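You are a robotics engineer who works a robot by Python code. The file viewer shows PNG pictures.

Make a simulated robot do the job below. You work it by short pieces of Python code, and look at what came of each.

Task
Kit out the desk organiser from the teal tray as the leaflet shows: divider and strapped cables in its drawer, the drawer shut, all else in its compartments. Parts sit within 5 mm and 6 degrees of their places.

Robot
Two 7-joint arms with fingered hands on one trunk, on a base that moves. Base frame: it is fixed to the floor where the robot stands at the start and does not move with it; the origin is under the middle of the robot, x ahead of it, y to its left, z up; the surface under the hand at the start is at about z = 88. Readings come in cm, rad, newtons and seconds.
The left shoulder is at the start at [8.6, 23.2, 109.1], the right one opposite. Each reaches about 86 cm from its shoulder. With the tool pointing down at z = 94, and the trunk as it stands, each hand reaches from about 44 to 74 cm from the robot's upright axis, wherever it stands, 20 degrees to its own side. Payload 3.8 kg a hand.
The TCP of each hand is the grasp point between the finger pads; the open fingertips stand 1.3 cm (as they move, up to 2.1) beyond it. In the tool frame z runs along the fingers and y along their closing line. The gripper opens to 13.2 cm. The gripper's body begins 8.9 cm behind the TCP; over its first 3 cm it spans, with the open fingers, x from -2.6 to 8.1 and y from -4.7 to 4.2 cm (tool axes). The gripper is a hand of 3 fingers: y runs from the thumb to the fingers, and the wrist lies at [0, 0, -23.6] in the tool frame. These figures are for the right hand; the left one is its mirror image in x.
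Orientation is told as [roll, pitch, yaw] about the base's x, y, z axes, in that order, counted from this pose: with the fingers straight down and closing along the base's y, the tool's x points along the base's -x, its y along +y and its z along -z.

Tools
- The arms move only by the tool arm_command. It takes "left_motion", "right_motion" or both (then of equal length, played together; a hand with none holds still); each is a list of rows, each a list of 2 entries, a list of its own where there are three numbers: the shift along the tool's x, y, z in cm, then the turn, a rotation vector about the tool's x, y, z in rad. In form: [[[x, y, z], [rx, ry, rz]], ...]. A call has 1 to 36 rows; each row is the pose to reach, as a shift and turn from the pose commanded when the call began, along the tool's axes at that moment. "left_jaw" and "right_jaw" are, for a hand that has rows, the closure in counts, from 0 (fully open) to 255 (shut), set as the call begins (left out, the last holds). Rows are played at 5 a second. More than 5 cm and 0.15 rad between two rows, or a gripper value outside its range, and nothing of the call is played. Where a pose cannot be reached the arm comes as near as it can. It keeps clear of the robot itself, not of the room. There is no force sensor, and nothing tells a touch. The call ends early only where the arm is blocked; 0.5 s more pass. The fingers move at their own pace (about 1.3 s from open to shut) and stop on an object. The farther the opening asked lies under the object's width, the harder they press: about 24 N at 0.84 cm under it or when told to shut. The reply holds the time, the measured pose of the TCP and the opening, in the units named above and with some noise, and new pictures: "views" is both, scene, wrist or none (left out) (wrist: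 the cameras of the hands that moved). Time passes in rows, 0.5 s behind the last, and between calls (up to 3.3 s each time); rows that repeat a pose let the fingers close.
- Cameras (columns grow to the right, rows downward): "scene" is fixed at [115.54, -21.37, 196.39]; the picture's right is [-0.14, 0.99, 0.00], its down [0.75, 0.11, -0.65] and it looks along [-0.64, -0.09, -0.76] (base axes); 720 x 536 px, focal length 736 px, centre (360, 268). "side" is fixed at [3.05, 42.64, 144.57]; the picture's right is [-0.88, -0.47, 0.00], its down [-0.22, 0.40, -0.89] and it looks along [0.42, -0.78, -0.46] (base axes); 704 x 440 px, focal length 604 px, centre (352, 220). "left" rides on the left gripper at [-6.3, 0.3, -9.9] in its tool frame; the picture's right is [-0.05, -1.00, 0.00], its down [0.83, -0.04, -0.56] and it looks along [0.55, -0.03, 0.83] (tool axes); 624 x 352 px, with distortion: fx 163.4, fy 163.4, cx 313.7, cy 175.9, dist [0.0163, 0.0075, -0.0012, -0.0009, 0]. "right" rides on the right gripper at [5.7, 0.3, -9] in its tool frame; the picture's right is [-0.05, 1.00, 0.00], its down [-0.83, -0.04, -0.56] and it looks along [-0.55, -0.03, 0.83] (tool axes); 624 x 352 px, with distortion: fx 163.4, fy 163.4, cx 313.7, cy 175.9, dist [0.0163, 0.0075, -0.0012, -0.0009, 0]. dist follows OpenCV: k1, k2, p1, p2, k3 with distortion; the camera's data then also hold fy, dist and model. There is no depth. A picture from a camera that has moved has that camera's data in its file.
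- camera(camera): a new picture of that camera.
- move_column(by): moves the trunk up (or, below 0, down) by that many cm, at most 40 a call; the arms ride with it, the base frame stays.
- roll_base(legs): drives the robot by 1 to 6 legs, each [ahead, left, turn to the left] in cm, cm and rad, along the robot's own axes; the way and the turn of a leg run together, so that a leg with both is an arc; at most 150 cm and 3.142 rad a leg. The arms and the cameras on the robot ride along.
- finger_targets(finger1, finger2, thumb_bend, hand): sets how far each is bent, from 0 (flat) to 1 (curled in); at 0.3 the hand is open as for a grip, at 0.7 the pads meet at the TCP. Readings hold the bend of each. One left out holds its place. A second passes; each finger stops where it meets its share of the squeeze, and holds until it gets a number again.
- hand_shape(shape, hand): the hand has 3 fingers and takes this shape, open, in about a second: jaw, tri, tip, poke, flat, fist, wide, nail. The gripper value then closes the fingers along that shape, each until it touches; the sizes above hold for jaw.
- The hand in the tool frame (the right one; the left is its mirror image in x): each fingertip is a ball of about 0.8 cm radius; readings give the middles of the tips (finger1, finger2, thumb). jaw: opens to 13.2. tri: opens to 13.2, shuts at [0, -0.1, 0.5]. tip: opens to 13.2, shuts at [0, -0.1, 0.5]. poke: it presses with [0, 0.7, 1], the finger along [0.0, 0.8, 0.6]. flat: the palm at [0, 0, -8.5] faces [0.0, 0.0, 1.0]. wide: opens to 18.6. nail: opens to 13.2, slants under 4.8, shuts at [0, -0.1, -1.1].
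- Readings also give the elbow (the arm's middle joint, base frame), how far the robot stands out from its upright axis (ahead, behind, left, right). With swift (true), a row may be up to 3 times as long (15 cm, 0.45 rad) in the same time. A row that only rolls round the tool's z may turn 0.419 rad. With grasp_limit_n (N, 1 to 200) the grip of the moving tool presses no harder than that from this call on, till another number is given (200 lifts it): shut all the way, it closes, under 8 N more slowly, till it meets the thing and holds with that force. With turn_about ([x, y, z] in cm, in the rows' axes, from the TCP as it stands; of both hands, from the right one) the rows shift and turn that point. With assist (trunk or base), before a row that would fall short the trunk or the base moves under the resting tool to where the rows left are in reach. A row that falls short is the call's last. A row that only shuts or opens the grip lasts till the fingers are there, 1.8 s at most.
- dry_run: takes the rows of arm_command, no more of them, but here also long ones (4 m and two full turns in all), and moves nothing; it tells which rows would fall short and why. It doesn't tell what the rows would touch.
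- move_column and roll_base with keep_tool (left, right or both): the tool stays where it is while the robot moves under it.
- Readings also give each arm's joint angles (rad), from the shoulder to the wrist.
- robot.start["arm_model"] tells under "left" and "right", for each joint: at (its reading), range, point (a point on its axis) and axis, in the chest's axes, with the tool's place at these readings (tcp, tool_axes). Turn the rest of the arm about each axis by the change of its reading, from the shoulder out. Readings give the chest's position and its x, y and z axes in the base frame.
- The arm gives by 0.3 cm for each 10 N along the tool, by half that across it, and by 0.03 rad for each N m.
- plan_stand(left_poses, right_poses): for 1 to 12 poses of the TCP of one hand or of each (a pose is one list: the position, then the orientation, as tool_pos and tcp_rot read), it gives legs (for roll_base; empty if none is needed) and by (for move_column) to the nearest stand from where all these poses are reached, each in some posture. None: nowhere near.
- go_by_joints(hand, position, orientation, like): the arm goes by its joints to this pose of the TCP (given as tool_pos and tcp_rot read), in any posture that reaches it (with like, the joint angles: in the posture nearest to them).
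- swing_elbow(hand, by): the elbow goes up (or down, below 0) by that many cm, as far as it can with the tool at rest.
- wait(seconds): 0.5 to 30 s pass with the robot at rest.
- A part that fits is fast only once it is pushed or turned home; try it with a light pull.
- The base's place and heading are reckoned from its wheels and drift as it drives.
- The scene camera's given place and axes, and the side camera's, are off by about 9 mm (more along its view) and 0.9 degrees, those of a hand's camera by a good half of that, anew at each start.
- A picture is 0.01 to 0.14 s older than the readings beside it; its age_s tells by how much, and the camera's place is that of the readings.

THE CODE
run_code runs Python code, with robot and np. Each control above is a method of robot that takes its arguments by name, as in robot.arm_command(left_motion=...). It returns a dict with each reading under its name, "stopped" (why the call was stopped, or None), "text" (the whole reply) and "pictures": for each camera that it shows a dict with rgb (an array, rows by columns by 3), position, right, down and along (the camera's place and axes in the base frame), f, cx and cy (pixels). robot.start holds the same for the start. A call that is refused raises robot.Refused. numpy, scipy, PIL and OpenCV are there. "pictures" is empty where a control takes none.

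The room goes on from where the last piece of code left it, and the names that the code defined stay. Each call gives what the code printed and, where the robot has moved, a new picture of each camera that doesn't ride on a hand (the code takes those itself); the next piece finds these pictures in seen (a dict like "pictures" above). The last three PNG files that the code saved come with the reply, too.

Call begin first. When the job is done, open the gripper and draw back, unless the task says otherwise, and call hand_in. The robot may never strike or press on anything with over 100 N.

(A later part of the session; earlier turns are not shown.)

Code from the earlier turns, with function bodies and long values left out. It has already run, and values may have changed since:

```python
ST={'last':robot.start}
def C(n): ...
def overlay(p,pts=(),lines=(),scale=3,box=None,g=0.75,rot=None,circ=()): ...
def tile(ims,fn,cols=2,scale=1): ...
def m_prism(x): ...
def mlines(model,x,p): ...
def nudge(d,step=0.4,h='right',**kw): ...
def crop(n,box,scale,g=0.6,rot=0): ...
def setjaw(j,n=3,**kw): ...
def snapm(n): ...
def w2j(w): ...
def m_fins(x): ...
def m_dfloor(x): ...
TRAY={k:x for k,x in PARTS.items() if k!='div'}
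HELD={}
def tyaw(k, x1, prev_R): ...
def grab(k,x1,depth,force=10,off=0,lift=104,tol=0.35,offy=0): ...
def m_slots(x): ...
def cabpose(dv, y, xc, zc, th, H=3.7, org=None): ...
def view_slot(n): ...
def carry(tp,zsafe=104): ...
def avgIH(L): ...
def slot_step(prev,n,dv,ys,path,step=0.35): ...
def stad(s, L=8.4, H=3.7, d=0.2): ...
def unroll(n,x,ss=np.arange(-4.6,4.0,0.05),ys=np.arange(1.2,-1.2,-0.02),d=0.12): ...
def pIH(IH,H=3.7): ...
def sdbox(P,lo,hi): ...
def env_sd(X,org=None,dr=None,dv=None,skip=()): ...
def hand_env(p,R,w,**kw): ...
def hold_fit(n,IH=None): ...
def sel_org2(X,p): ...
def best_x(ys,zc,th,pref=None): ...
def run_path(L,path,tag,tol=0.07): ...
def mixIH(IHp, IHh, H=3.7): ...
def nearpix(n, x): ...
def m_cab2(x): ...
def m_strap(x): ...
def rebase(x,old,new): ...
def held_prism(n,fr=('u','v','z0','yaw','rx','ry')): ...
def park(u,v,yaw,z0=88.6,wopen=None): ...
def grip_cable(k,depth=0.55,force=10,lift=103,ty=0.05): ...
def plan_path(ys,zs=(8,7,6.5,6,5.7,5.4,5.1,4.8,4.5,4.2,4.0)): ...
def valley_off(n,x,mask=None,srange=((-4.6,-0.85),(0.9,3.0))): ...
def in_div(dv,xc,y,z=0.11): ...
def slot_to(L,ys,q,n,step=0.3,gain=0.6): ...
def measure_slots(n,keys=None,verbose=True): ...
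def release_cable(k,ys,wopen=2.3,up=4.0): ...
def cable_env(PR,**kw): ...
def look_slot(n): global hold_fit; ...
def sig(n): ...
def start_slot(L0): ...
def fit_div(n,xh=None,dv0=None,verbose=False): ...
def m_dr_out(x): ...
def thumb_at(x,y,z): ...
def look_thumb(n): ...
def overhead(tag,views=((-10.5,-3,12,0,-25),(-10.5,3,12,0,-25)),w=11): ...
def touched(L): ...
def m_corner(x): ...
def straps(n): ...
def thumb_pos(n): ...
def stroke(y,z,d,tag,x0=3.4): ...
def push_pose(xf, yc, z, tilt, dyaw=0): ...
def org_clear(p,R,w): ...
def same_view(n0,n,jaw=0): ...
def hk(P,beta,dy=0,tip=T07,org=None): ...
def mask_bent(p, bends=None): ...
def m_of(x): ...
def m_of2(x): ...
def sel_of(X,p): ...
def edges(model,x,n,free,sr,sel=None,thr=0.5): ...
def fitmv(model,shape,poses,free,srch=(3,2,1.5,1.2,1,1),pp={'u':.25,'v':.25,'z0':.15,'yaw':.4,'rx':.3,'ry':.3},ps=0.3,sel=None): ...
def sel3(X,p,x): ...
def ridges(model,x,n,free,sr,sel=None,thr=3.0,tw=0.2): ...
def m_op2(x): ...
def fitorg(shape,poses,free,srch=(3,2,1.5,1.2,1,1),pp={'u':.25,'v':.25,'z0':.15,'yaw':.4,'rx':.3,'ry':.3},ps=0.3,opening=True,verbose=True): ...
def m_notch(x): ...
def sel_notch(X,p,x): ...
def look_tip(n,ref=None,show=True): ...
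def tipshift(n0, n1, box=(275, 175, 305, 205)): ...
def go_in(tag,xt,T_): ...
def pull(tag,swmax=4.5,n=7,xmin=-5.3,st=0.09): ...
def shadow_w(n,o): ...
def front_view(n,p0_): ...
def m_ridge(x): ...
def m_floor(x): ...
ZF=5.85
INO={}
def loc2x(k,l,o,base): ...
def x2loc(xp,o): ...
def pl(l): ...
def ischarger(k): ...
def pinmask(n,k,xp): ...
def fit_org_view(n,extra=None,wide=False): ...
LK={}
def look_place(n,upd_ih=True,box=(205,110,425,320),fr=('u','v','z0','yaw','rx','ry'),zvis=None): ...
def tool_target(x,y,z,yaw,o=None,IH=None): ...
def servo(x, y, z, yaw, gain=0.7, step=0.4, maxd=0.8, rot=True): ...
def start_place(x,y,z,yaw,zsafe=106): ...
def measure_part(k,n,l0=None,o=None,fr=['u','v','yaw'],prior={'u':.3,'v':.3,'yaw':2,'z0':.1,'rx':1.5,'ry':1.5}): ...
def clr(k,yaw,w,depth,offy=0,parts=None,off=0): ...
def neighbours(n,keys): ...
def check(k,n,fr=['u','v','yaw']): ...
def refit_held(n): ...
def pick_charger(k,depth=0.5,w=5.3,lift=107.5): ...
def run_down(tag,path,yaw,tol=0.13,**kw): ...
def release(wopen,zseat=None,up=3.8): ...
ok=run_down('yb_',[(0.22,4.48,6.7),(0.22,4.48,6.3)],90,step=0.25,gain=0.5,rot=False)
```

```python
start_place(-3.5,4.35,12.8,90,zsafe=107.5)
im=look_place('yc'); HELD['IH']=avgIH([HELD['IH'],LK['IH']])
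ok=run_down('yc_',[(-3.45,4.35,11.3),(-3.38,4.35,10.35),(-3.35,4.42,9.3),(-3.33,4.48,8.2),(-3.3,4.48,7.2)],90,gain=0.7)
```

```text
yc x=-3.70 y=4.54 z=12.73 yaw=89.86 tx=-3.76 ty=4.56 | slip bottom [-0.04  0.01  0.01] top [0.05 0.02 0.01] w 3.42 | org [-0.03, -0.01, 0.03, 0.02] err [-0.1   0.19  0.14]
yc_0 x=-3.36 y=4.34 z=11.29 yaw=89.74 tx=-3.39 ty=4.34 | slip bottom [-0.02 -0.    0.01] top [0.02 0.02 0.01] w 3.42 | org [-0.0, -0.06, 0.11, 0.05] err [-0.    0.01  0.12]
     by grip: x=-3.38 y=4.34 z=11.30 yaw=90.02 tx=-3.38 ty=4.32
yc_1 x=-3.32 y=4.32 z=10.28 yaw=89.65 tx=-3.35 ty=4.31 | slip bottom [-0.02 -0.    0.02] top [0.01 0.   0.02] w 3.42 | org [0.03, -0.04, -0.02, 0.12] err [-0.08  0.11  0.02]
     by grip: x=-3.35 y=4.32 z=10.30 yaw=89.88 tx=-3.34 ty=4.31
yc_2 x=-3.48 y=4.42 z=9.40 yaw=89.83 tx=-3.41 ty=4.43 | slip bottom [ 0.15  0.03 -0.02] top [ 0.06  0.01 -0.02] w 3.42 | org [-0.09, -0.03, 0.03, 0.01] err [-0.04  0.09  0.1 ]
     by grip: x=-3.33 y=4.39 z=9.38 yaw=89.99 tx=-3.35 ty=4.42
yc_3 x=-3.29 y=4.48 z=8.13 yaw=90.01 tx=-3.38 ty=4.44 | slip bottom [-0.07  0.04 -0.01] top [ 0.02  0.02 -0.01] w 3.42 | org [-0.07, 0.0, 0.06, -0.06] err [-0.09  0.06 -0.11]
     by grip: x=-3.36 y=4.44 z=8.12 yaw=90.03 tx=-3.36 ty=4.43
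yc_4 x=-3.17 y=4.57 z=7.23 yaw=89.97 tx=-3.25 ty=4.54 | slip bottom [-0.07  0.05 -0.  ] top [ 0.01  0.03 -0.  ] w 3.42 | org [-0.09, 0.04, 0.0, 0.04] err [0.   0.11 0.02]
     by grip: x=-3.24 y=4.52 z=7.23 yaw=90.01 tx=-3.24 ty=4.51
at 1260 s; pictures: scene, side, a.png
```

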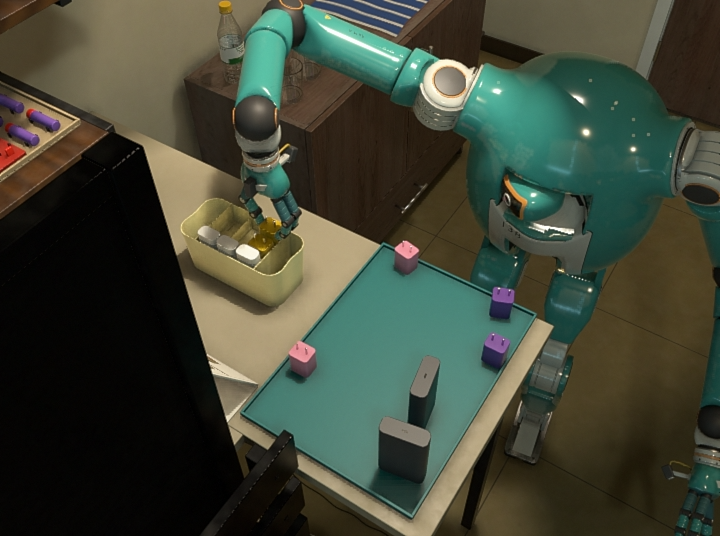

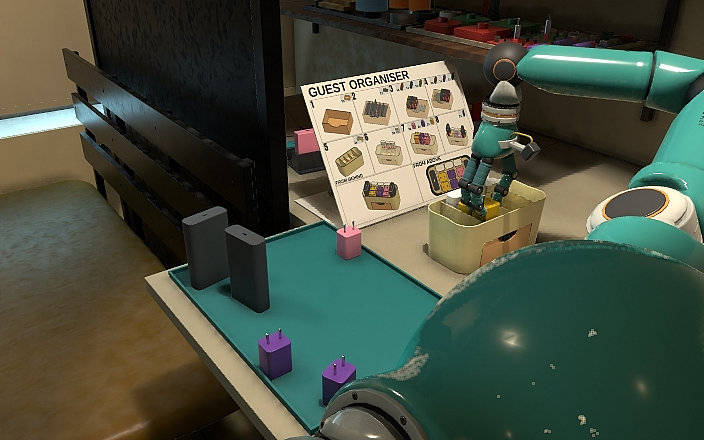

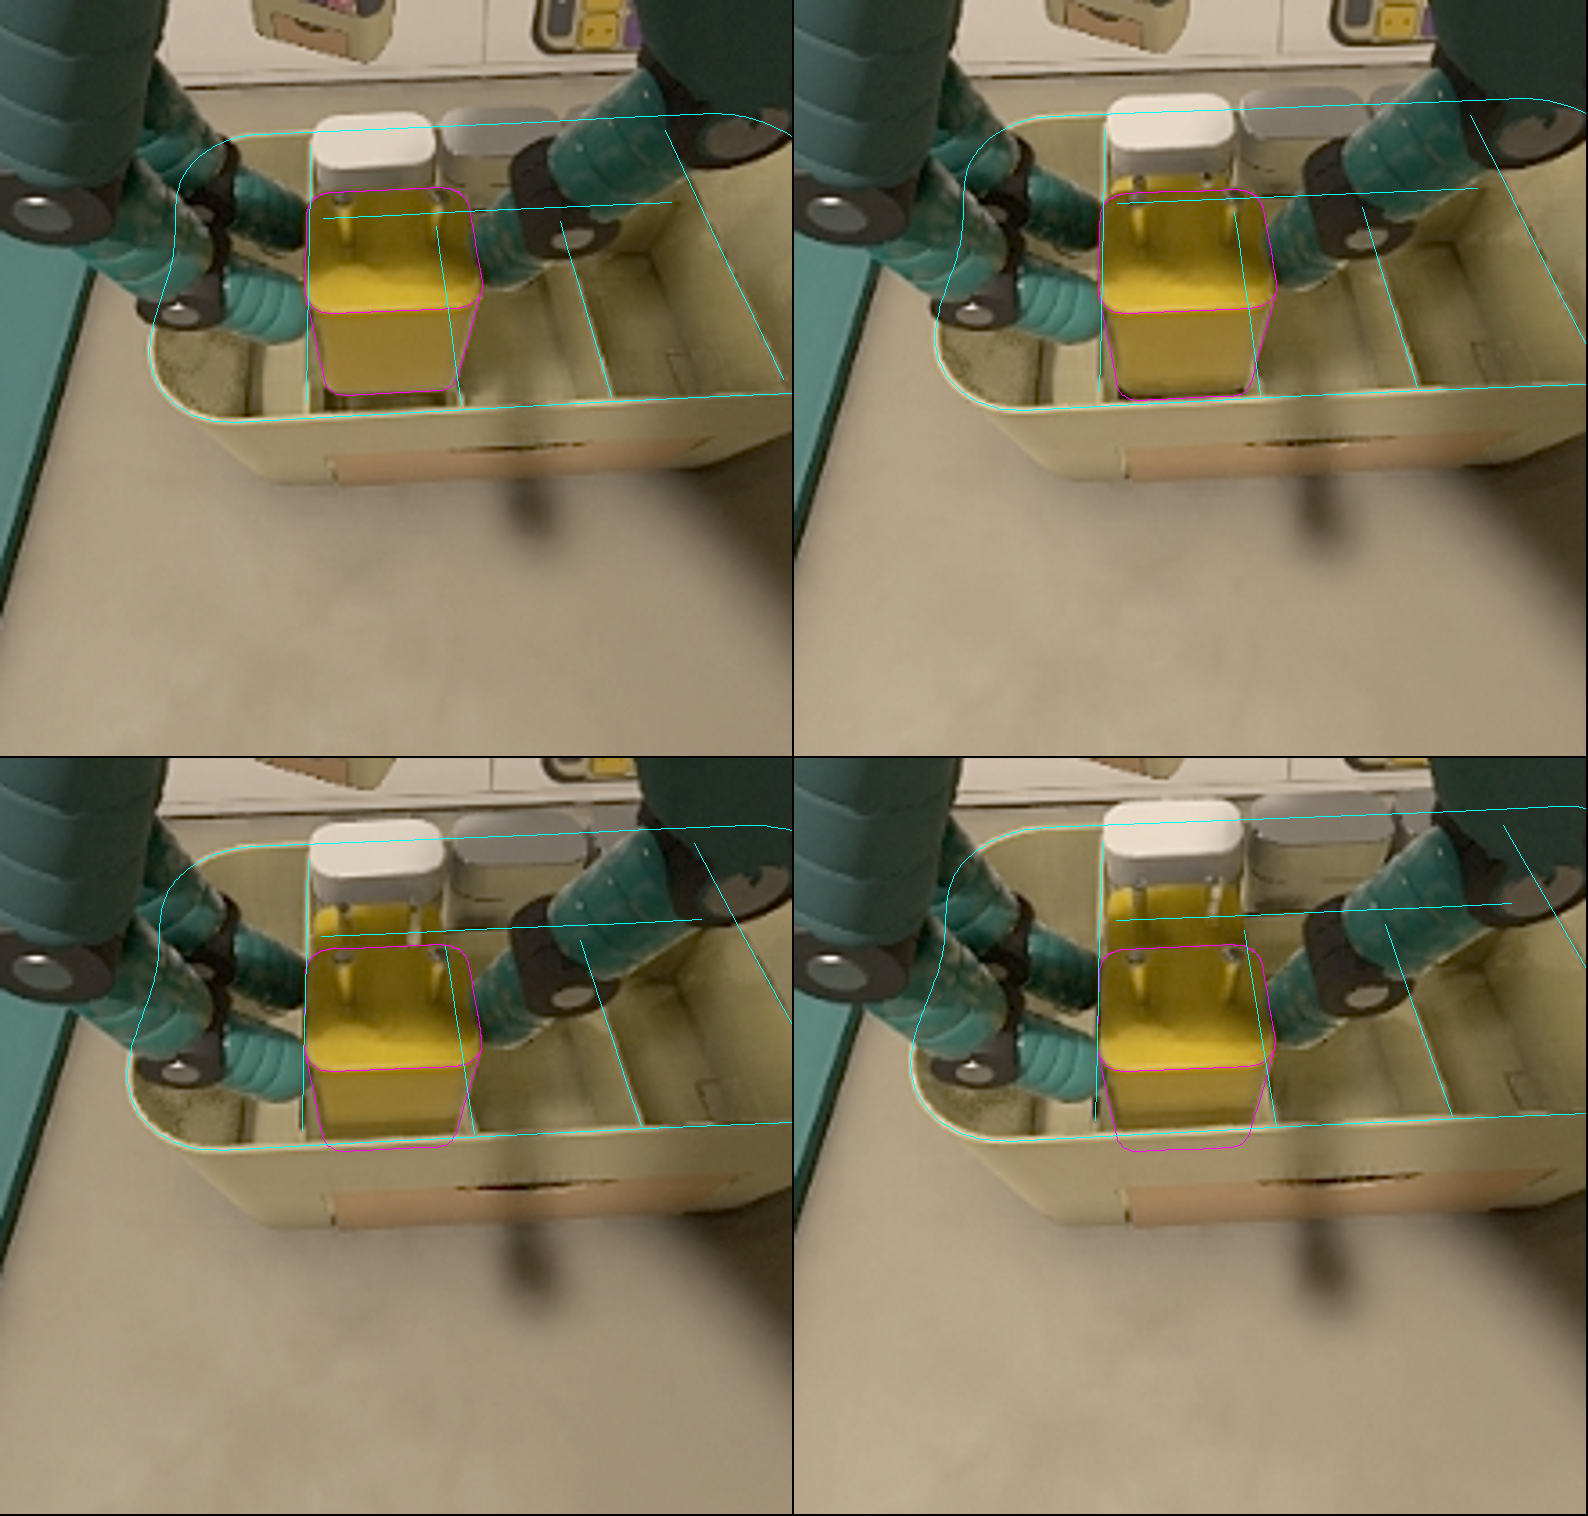

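```python
ok=run_down('yd_',[(-3.29,4.48,6.7),(-3.29,4.48,6.35)],90,step=0.25,gain=0.5,rot=False)
assert ok and LK['l0']['z']<6.55
release(4.6)
print(pl(measure_part('yellow2','yellow1_r1')[0]))
```

```text
yd_0 x=-3.19 y=4.54 z=6.68 yaw=89.93 tx=-3.27 ty=4.50 | slip bottom [-0.07  0.05 -0.  ] top [ 0.01  0.02 -0.  ] w 3.42 | org [0.05, -0.03, -0.03, -0.03] err [ 0.11  0.09 -0.08]
     by grip: x=-3.26 y=4.50 z=6.68 yaw=90.00 tx=-3.25 ty=4.49
yd_1 x=-3.24 y=4.52 z=6.40 yaw=89.93 tx=-3.30 ty=4.46 | slip bottom [-0.05  0.05  0.01] top [0.01 0.   0.01] w 3.42 | org [0.05, 0.13, 0.03, -0.0] err [-0.07  0.14 -0.01]
     by grip: x=-3.29 y=4.47 z=6.40 yaw=89.96 tx=-3.28 ty=4.46
after release x=-3.29 y=4.50 z=5.86 yaw=89.40 tx=-3.29 ty=4.50 w 4.59
from above x=-3.29 y=4.48 z=5.85 yaw=89.52 tx=-3.29 ty=4.48
x=0.24 y=4.52 z=5.85 yaw=91.30 tx=0.24 ty=4.52
at 1268 s; pictures: scene, side, a.png, b.png
```

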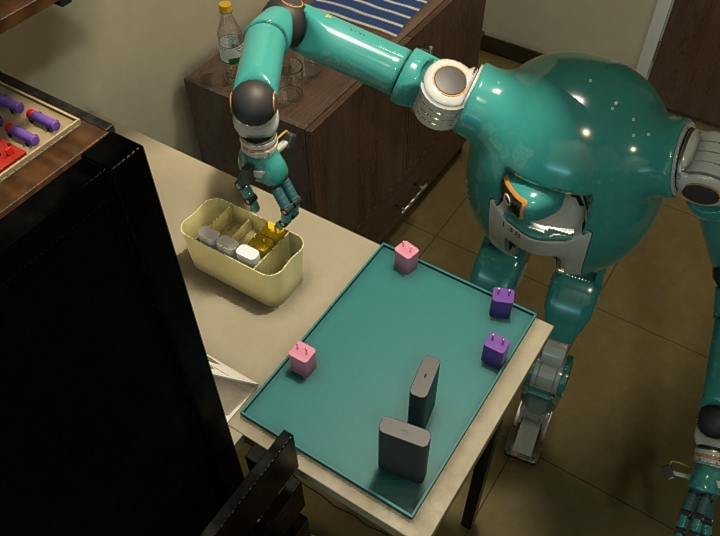

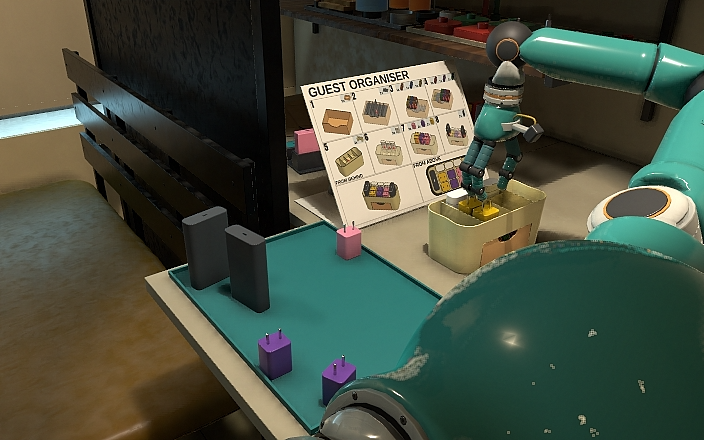

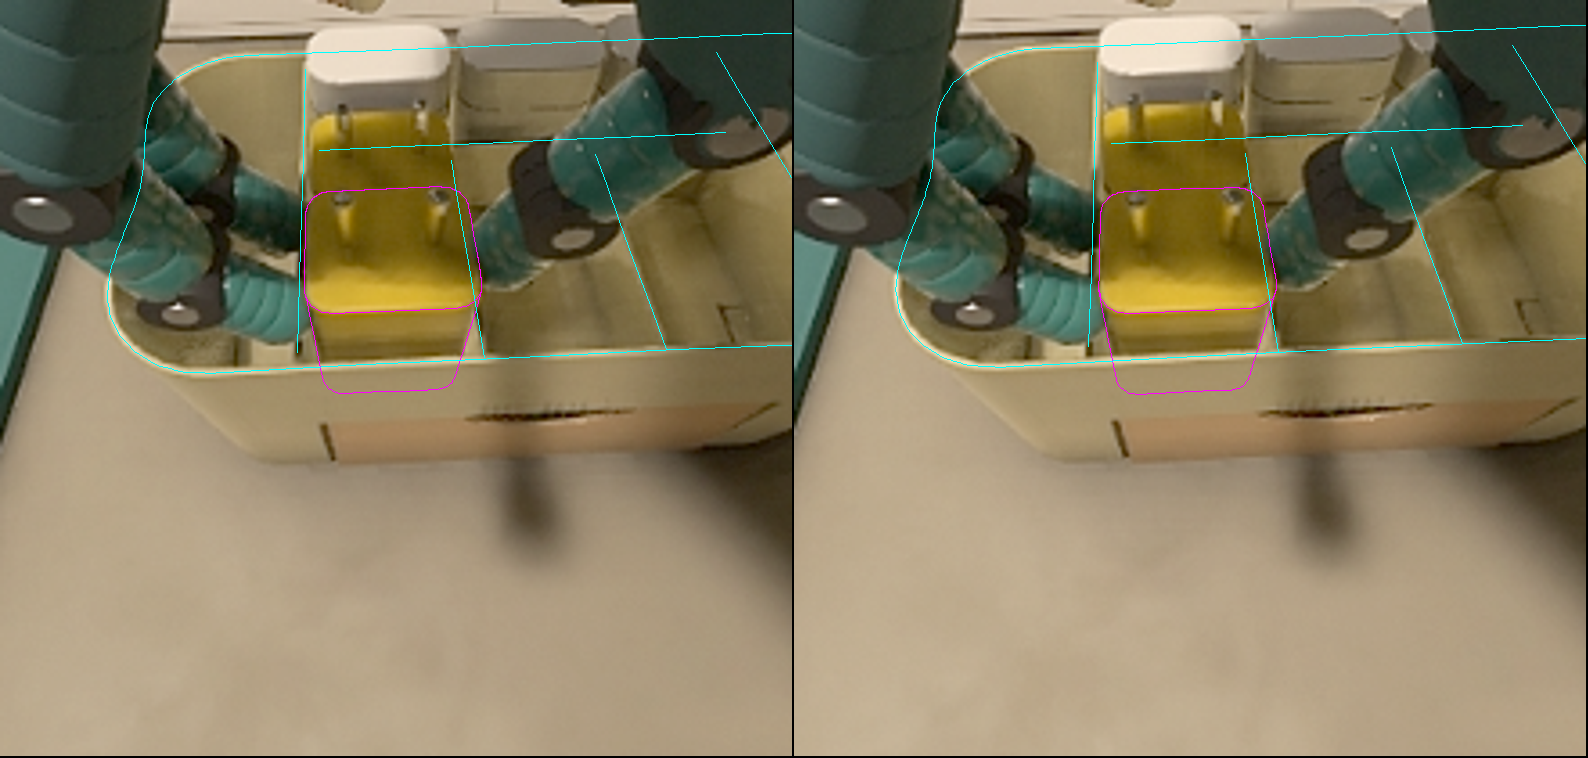

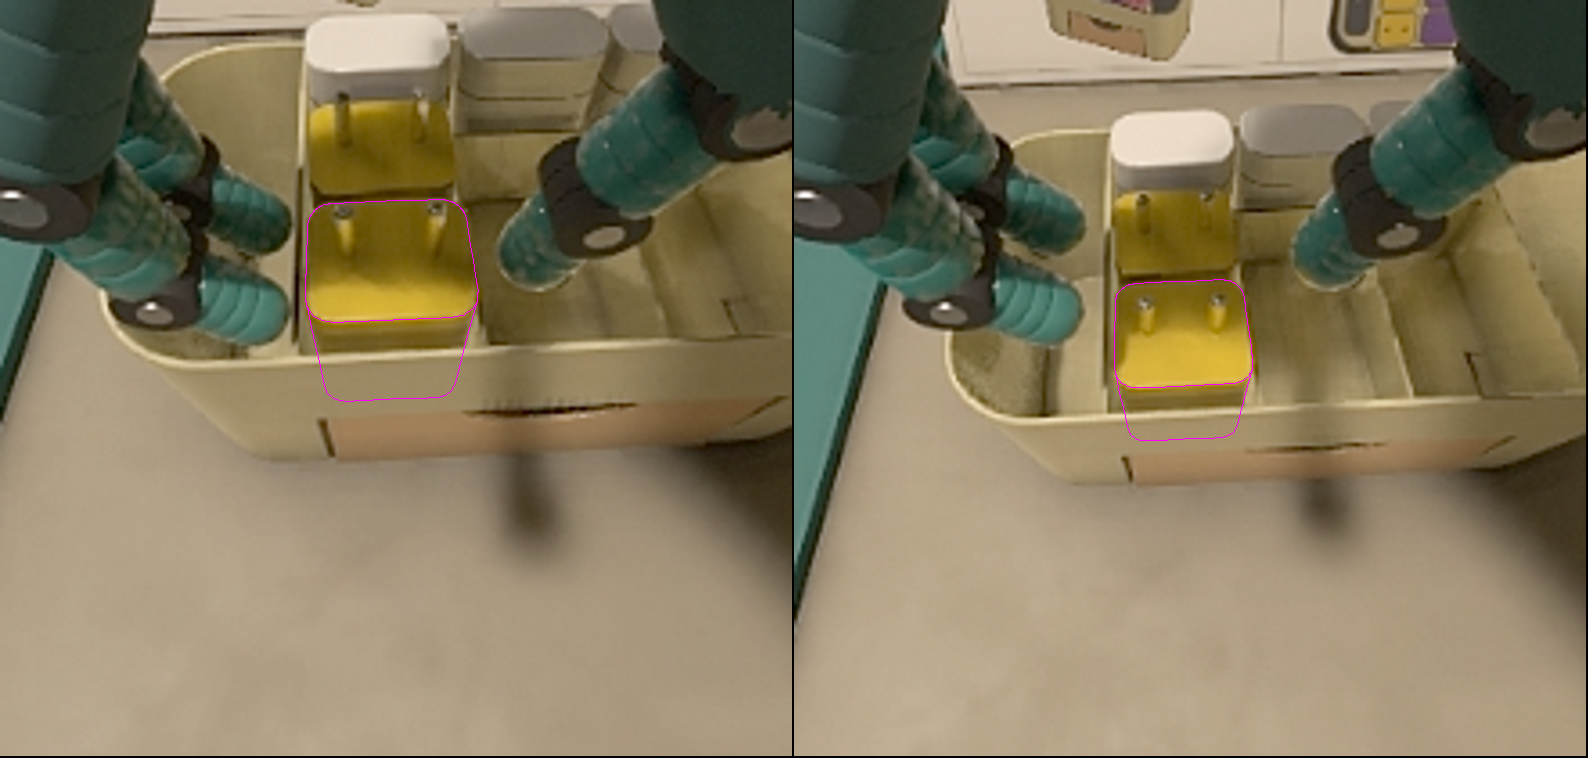

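```python
INO['yellow2'].update(x=0.19,y=4.5)
pick_charger('purple2',depth=0.48,w=5.2)
```

```text
clearance {'purple1': 7.03, 'bank1': 10.66, 'pink1': 18.42}
{'u': 43.08, 'v': 8.47, 'yaw': 88.69} n 195 med 0.19 sd [0.01 0.02 0.78]
purple2 moved by [-0.01, 0.04, -0.12] tcp in part [0.05 0.23 7.9 ] q [1.991, 0.641, -1.255, 1.792, 1.728, -1.607, 0.108]
{'u': 43.11, 'v': 8.46, 'yaw': 88.29} n 186 med 0.26 sd [0.01 0.01 0.76]
purple2 moved by [0.03, -0.01, -0.4] tcp in part [-0.02  0.06  5.08] q [1.941, 0.634, -1.299, 1.806, 1.667, -1.555, 0.108]
{'u': 43.14, 'v': 8.38, 'yaw': 87.93} n 188 med 0.27 sd [0.01 0.01 0.75]
purple2 moved by [0.06, -0.09, -0.76] tcp in part [-0.04  0.    4.75] q [1.937, 0.634, -1.3, 1.806, 1.662, -1.552, 0.108]
width 3.35
{'u': 43.32, 'v': 8.63, 'z0': 102.69, 'yaw': 88.79, 'rx': -0.29, 'ry': 0.35} n 141 med 0.13 sd [0.04 0.04 0.07 0.94 0.35 0.71]
in hand [-0.02  0.13  4.81] moved [-0.04  0.09  0.06] [ 0.32 -0.27 -0.86] w 3.35
bottom [-0.02  0.11  4.82] top [-0.03  0.17 -0.03] rot [-0.5  0.5 90.1]
bottom [0.02 0.04 4.75] top [-0.    0.04 -0.1 ] rot [ 0.2  0.3 89.2] [[1.21, 2.66, 0.56], [-1.15, 2.5, 0.58], [0.0, -2.47, 0.36]]
at 1284 s; pictures: scene, side, a.png
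```

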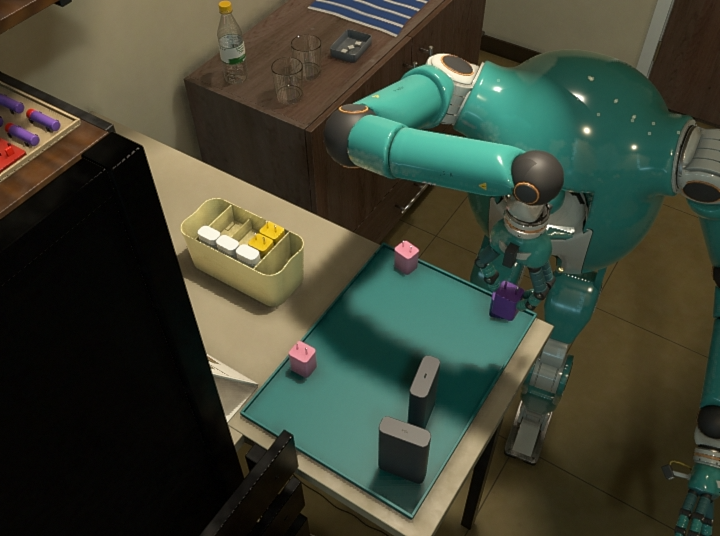

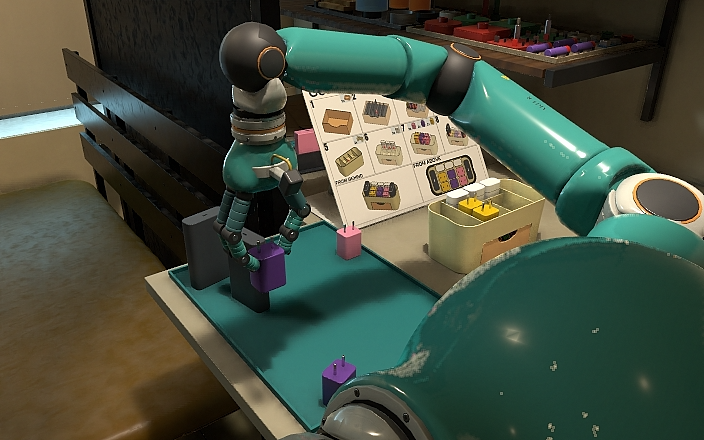

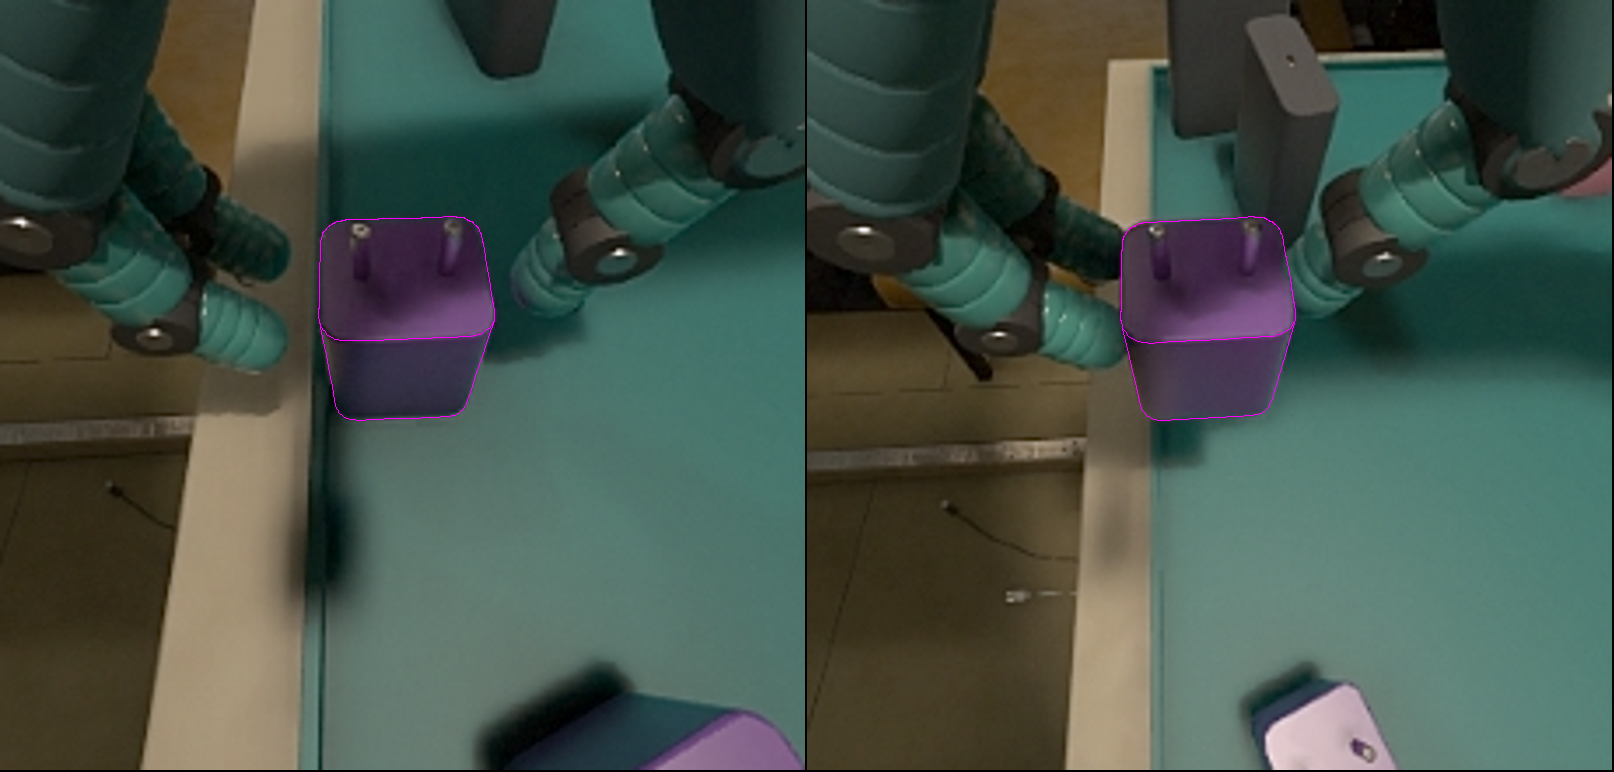

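```python
start_place(-0.05,-0.05,13.0,90,zsafe=107.5)
im=look_place('pa'); HELD['IH']=avgIH([HELD['IH'],LK['IH']])
ok=run_down('pa_',[(0.0,-0.03,11.0),(0.12,0,9.6),(0.17,0,8.9),(0.2,0,8.2)],90,gain=0.7)
crop(LK['n'],(215,140,355,235),8,g=0.6).save('b.png')
```

```text
pa x=-0.12 y=0.06 z=12.85 yaw=90.08 tx=-0.06 ty=0.10 | slip bottom [ 0.03 -0.    0.  ] top [-0.02  0.02  0.  ] w 3.34 | org [0.1, -0.01, 0.02, -0.06] err [ 0.05  0.1  -0.06]
pa_0 x=0.02 y=0.11 z=10.97 yaw=89.78 tx=-0.02 ty=0.05 | slip bottom [-0.05 -0.    0.01] top [-0.01 -0.07  0.01] w 3.34 | org [-0.06, 0.04, -0.01, -0.08] err [ 0.03  0.23 -0.05]
     by grip: x=-0.03 y=0.11 z=10.97 yaw=90.17 tx=-0.02 ty=0.13
pa_1 x=0.13 y=0.02 z=9.60 yaw=89.46 tx=0.08 ty=-0.09 | slip bottom [-0.06 -0.01  0.01] top [-0.01 -0.09  0.01] w 3.34 | org [0.06, -0.1, 0.08, 0.04] err [ 0.12  0.16 -0.01]
     by grip: x=0.08 y=0.03 z=9.61 yaw=89.80 tx=0.07 ty=-0.01
pa_2 x=0.21 y=-0.04 z=8.90 yaw=89.62 tx=0.20 ty=-0.10 | slip bottom [-0.05 -0.01  0.  ] top [-0.02 -0.06  0.  ] w 3.36 | org [0.02, -0.02, 0.02, 0.03] err [-0.05  0.13 -0.08]
     by grip: x=0.16 y=-0.03 z=8.90 yaw=89.82 tx=0.19 ty=-0.04
pa_3 x=0.25 y=-0.03 z=8.19 yaw=90.15 tx=0.22 ty=-0.07 | slip bottom [-0.05  0.02  0.01] top [-0.02 -0.04  0.01] w 3.36 | org [-0.07, 0.01, -0.01, 0.03] err [-0.05  0.09 -0.16]
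     by grip: x=0.19 y=-0.05 z=8.20 yaw=90.31 tx=0.20 ty=-0.03
at 1296 s; pictures: scene, side, a.png, b.png
```

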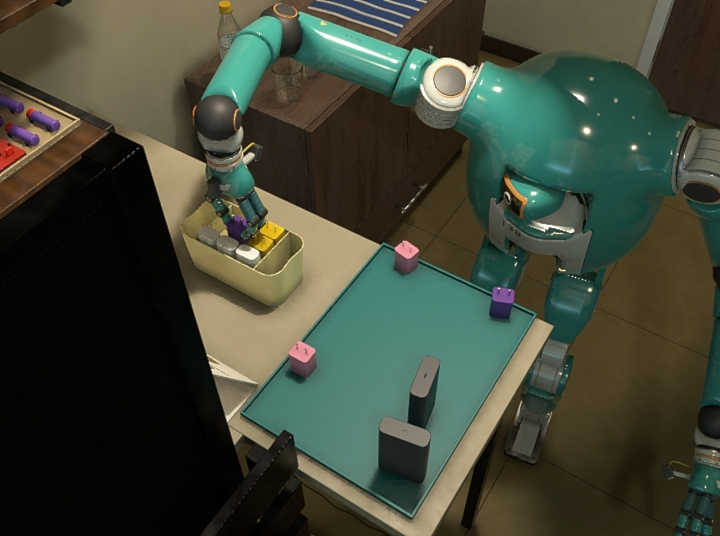

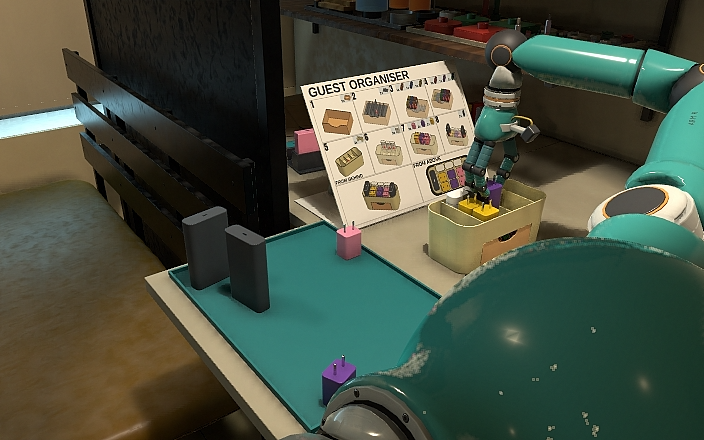

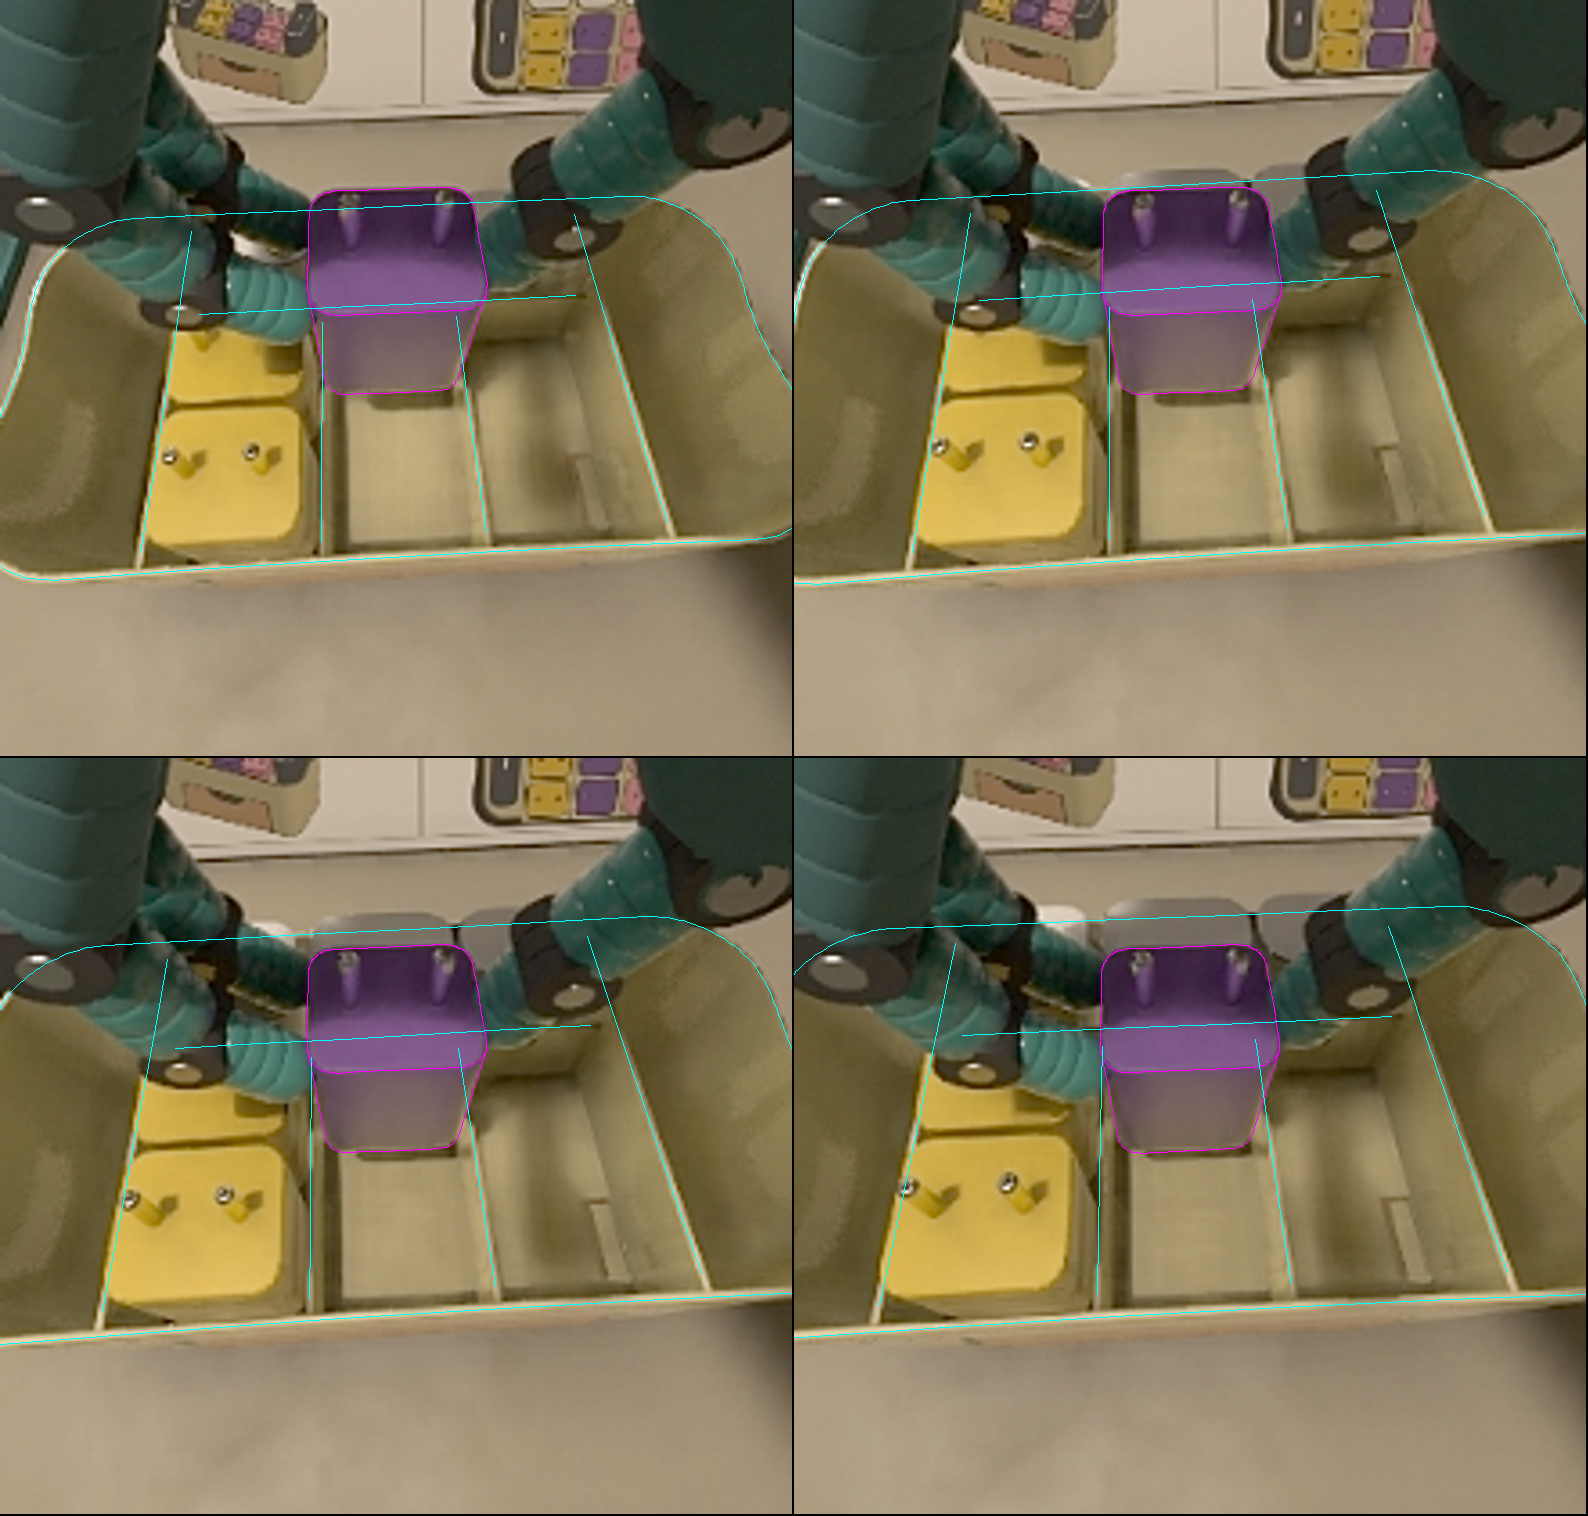

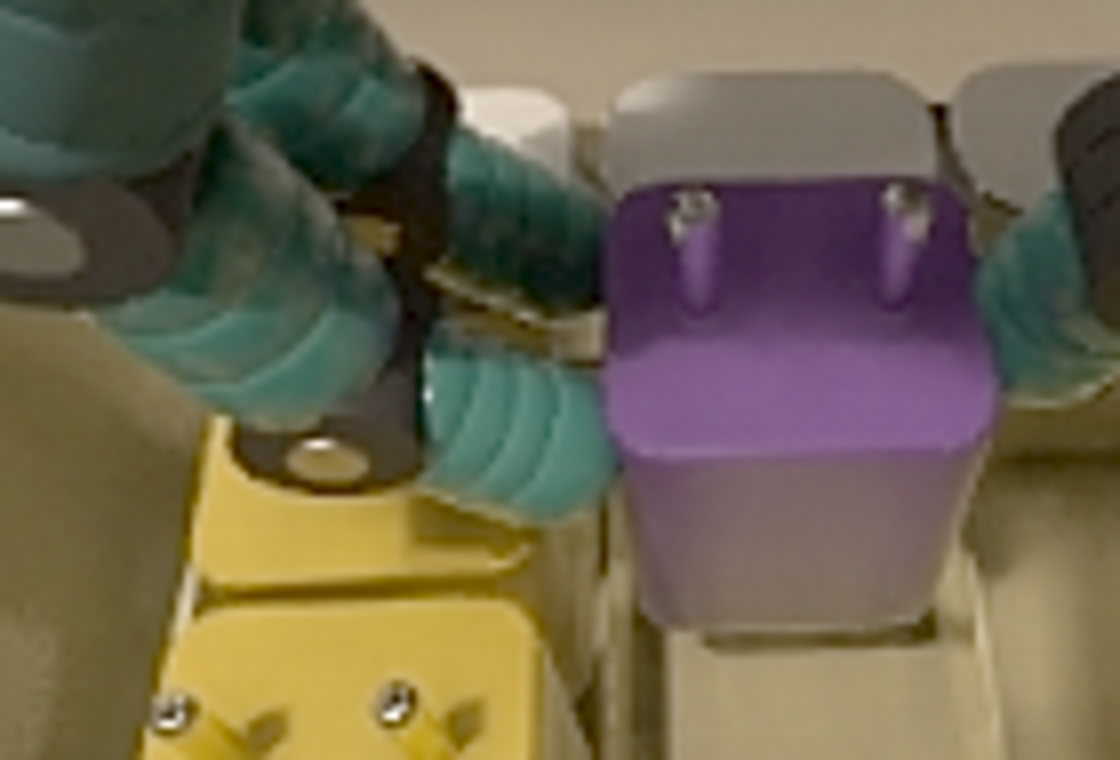

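```python
ok=run_down('pb_',[(0.2,0.0,7.75),(0.2,0.0,7.35)],90,step=0.2,gain=0.5,rot=False)
assert ok and LK['l0']['z']<7.55
release(4.3)
for k in ('yellow2','yellow1'): print(k,pl(measure_part(k,'purple2_r1')[0]))
```

```text
pb_0 x=0.03 y=-0.06 z=7.78 yaw=89.98 tx=0.14 ty=-0.04 | slip bottom [ 0.14 -0.03 -0.04] top [ 0.02 -0.02 -0.04] w 3.36 | org [-0.01, 0.0, 0.08, -0.05] err [ 0.13  0.21 -0.1 ]
     by grip: x=0.17 y=-0.03 z=7.74 yaw=90.34 tx=0.17 ty=-0.01
pb_1 x=0.15 y=-0.01 z=7.45 yaw=89.95 tx=0.24 ty=0.02 | slip bottom [ 0.11 -0.05 -0.04] top [ 0.02 -0.04 -0.04] w 3.36 | org [-0.01, -0.0, 0.04, 0.0] err [ 0.06  0.24 -0.03]
     by grip: x=0.26 y=0.04 z=7.41 yaw=90.36 tx=0.26 ty=0.06
after release x=0.07 y=-0.09 z=5.86 yaw=86.09 tx=0.07 ty=-0.09 w 4.11
from above x=0.06 y=-0.13 z=5.85 yaw=86.51 tx=0.06 ty=-0.13
yellow2 x=0.15 y=4.75 z=5.85 yaw=90.30 tx=0.15 ty=4.75
yellow1 x=-3.30 y=4.56 z=5.85 yaw=89.84 tx=-3.30 ty=4.56
at 1304 s; pictures: scene, side, a.png, b.png
```

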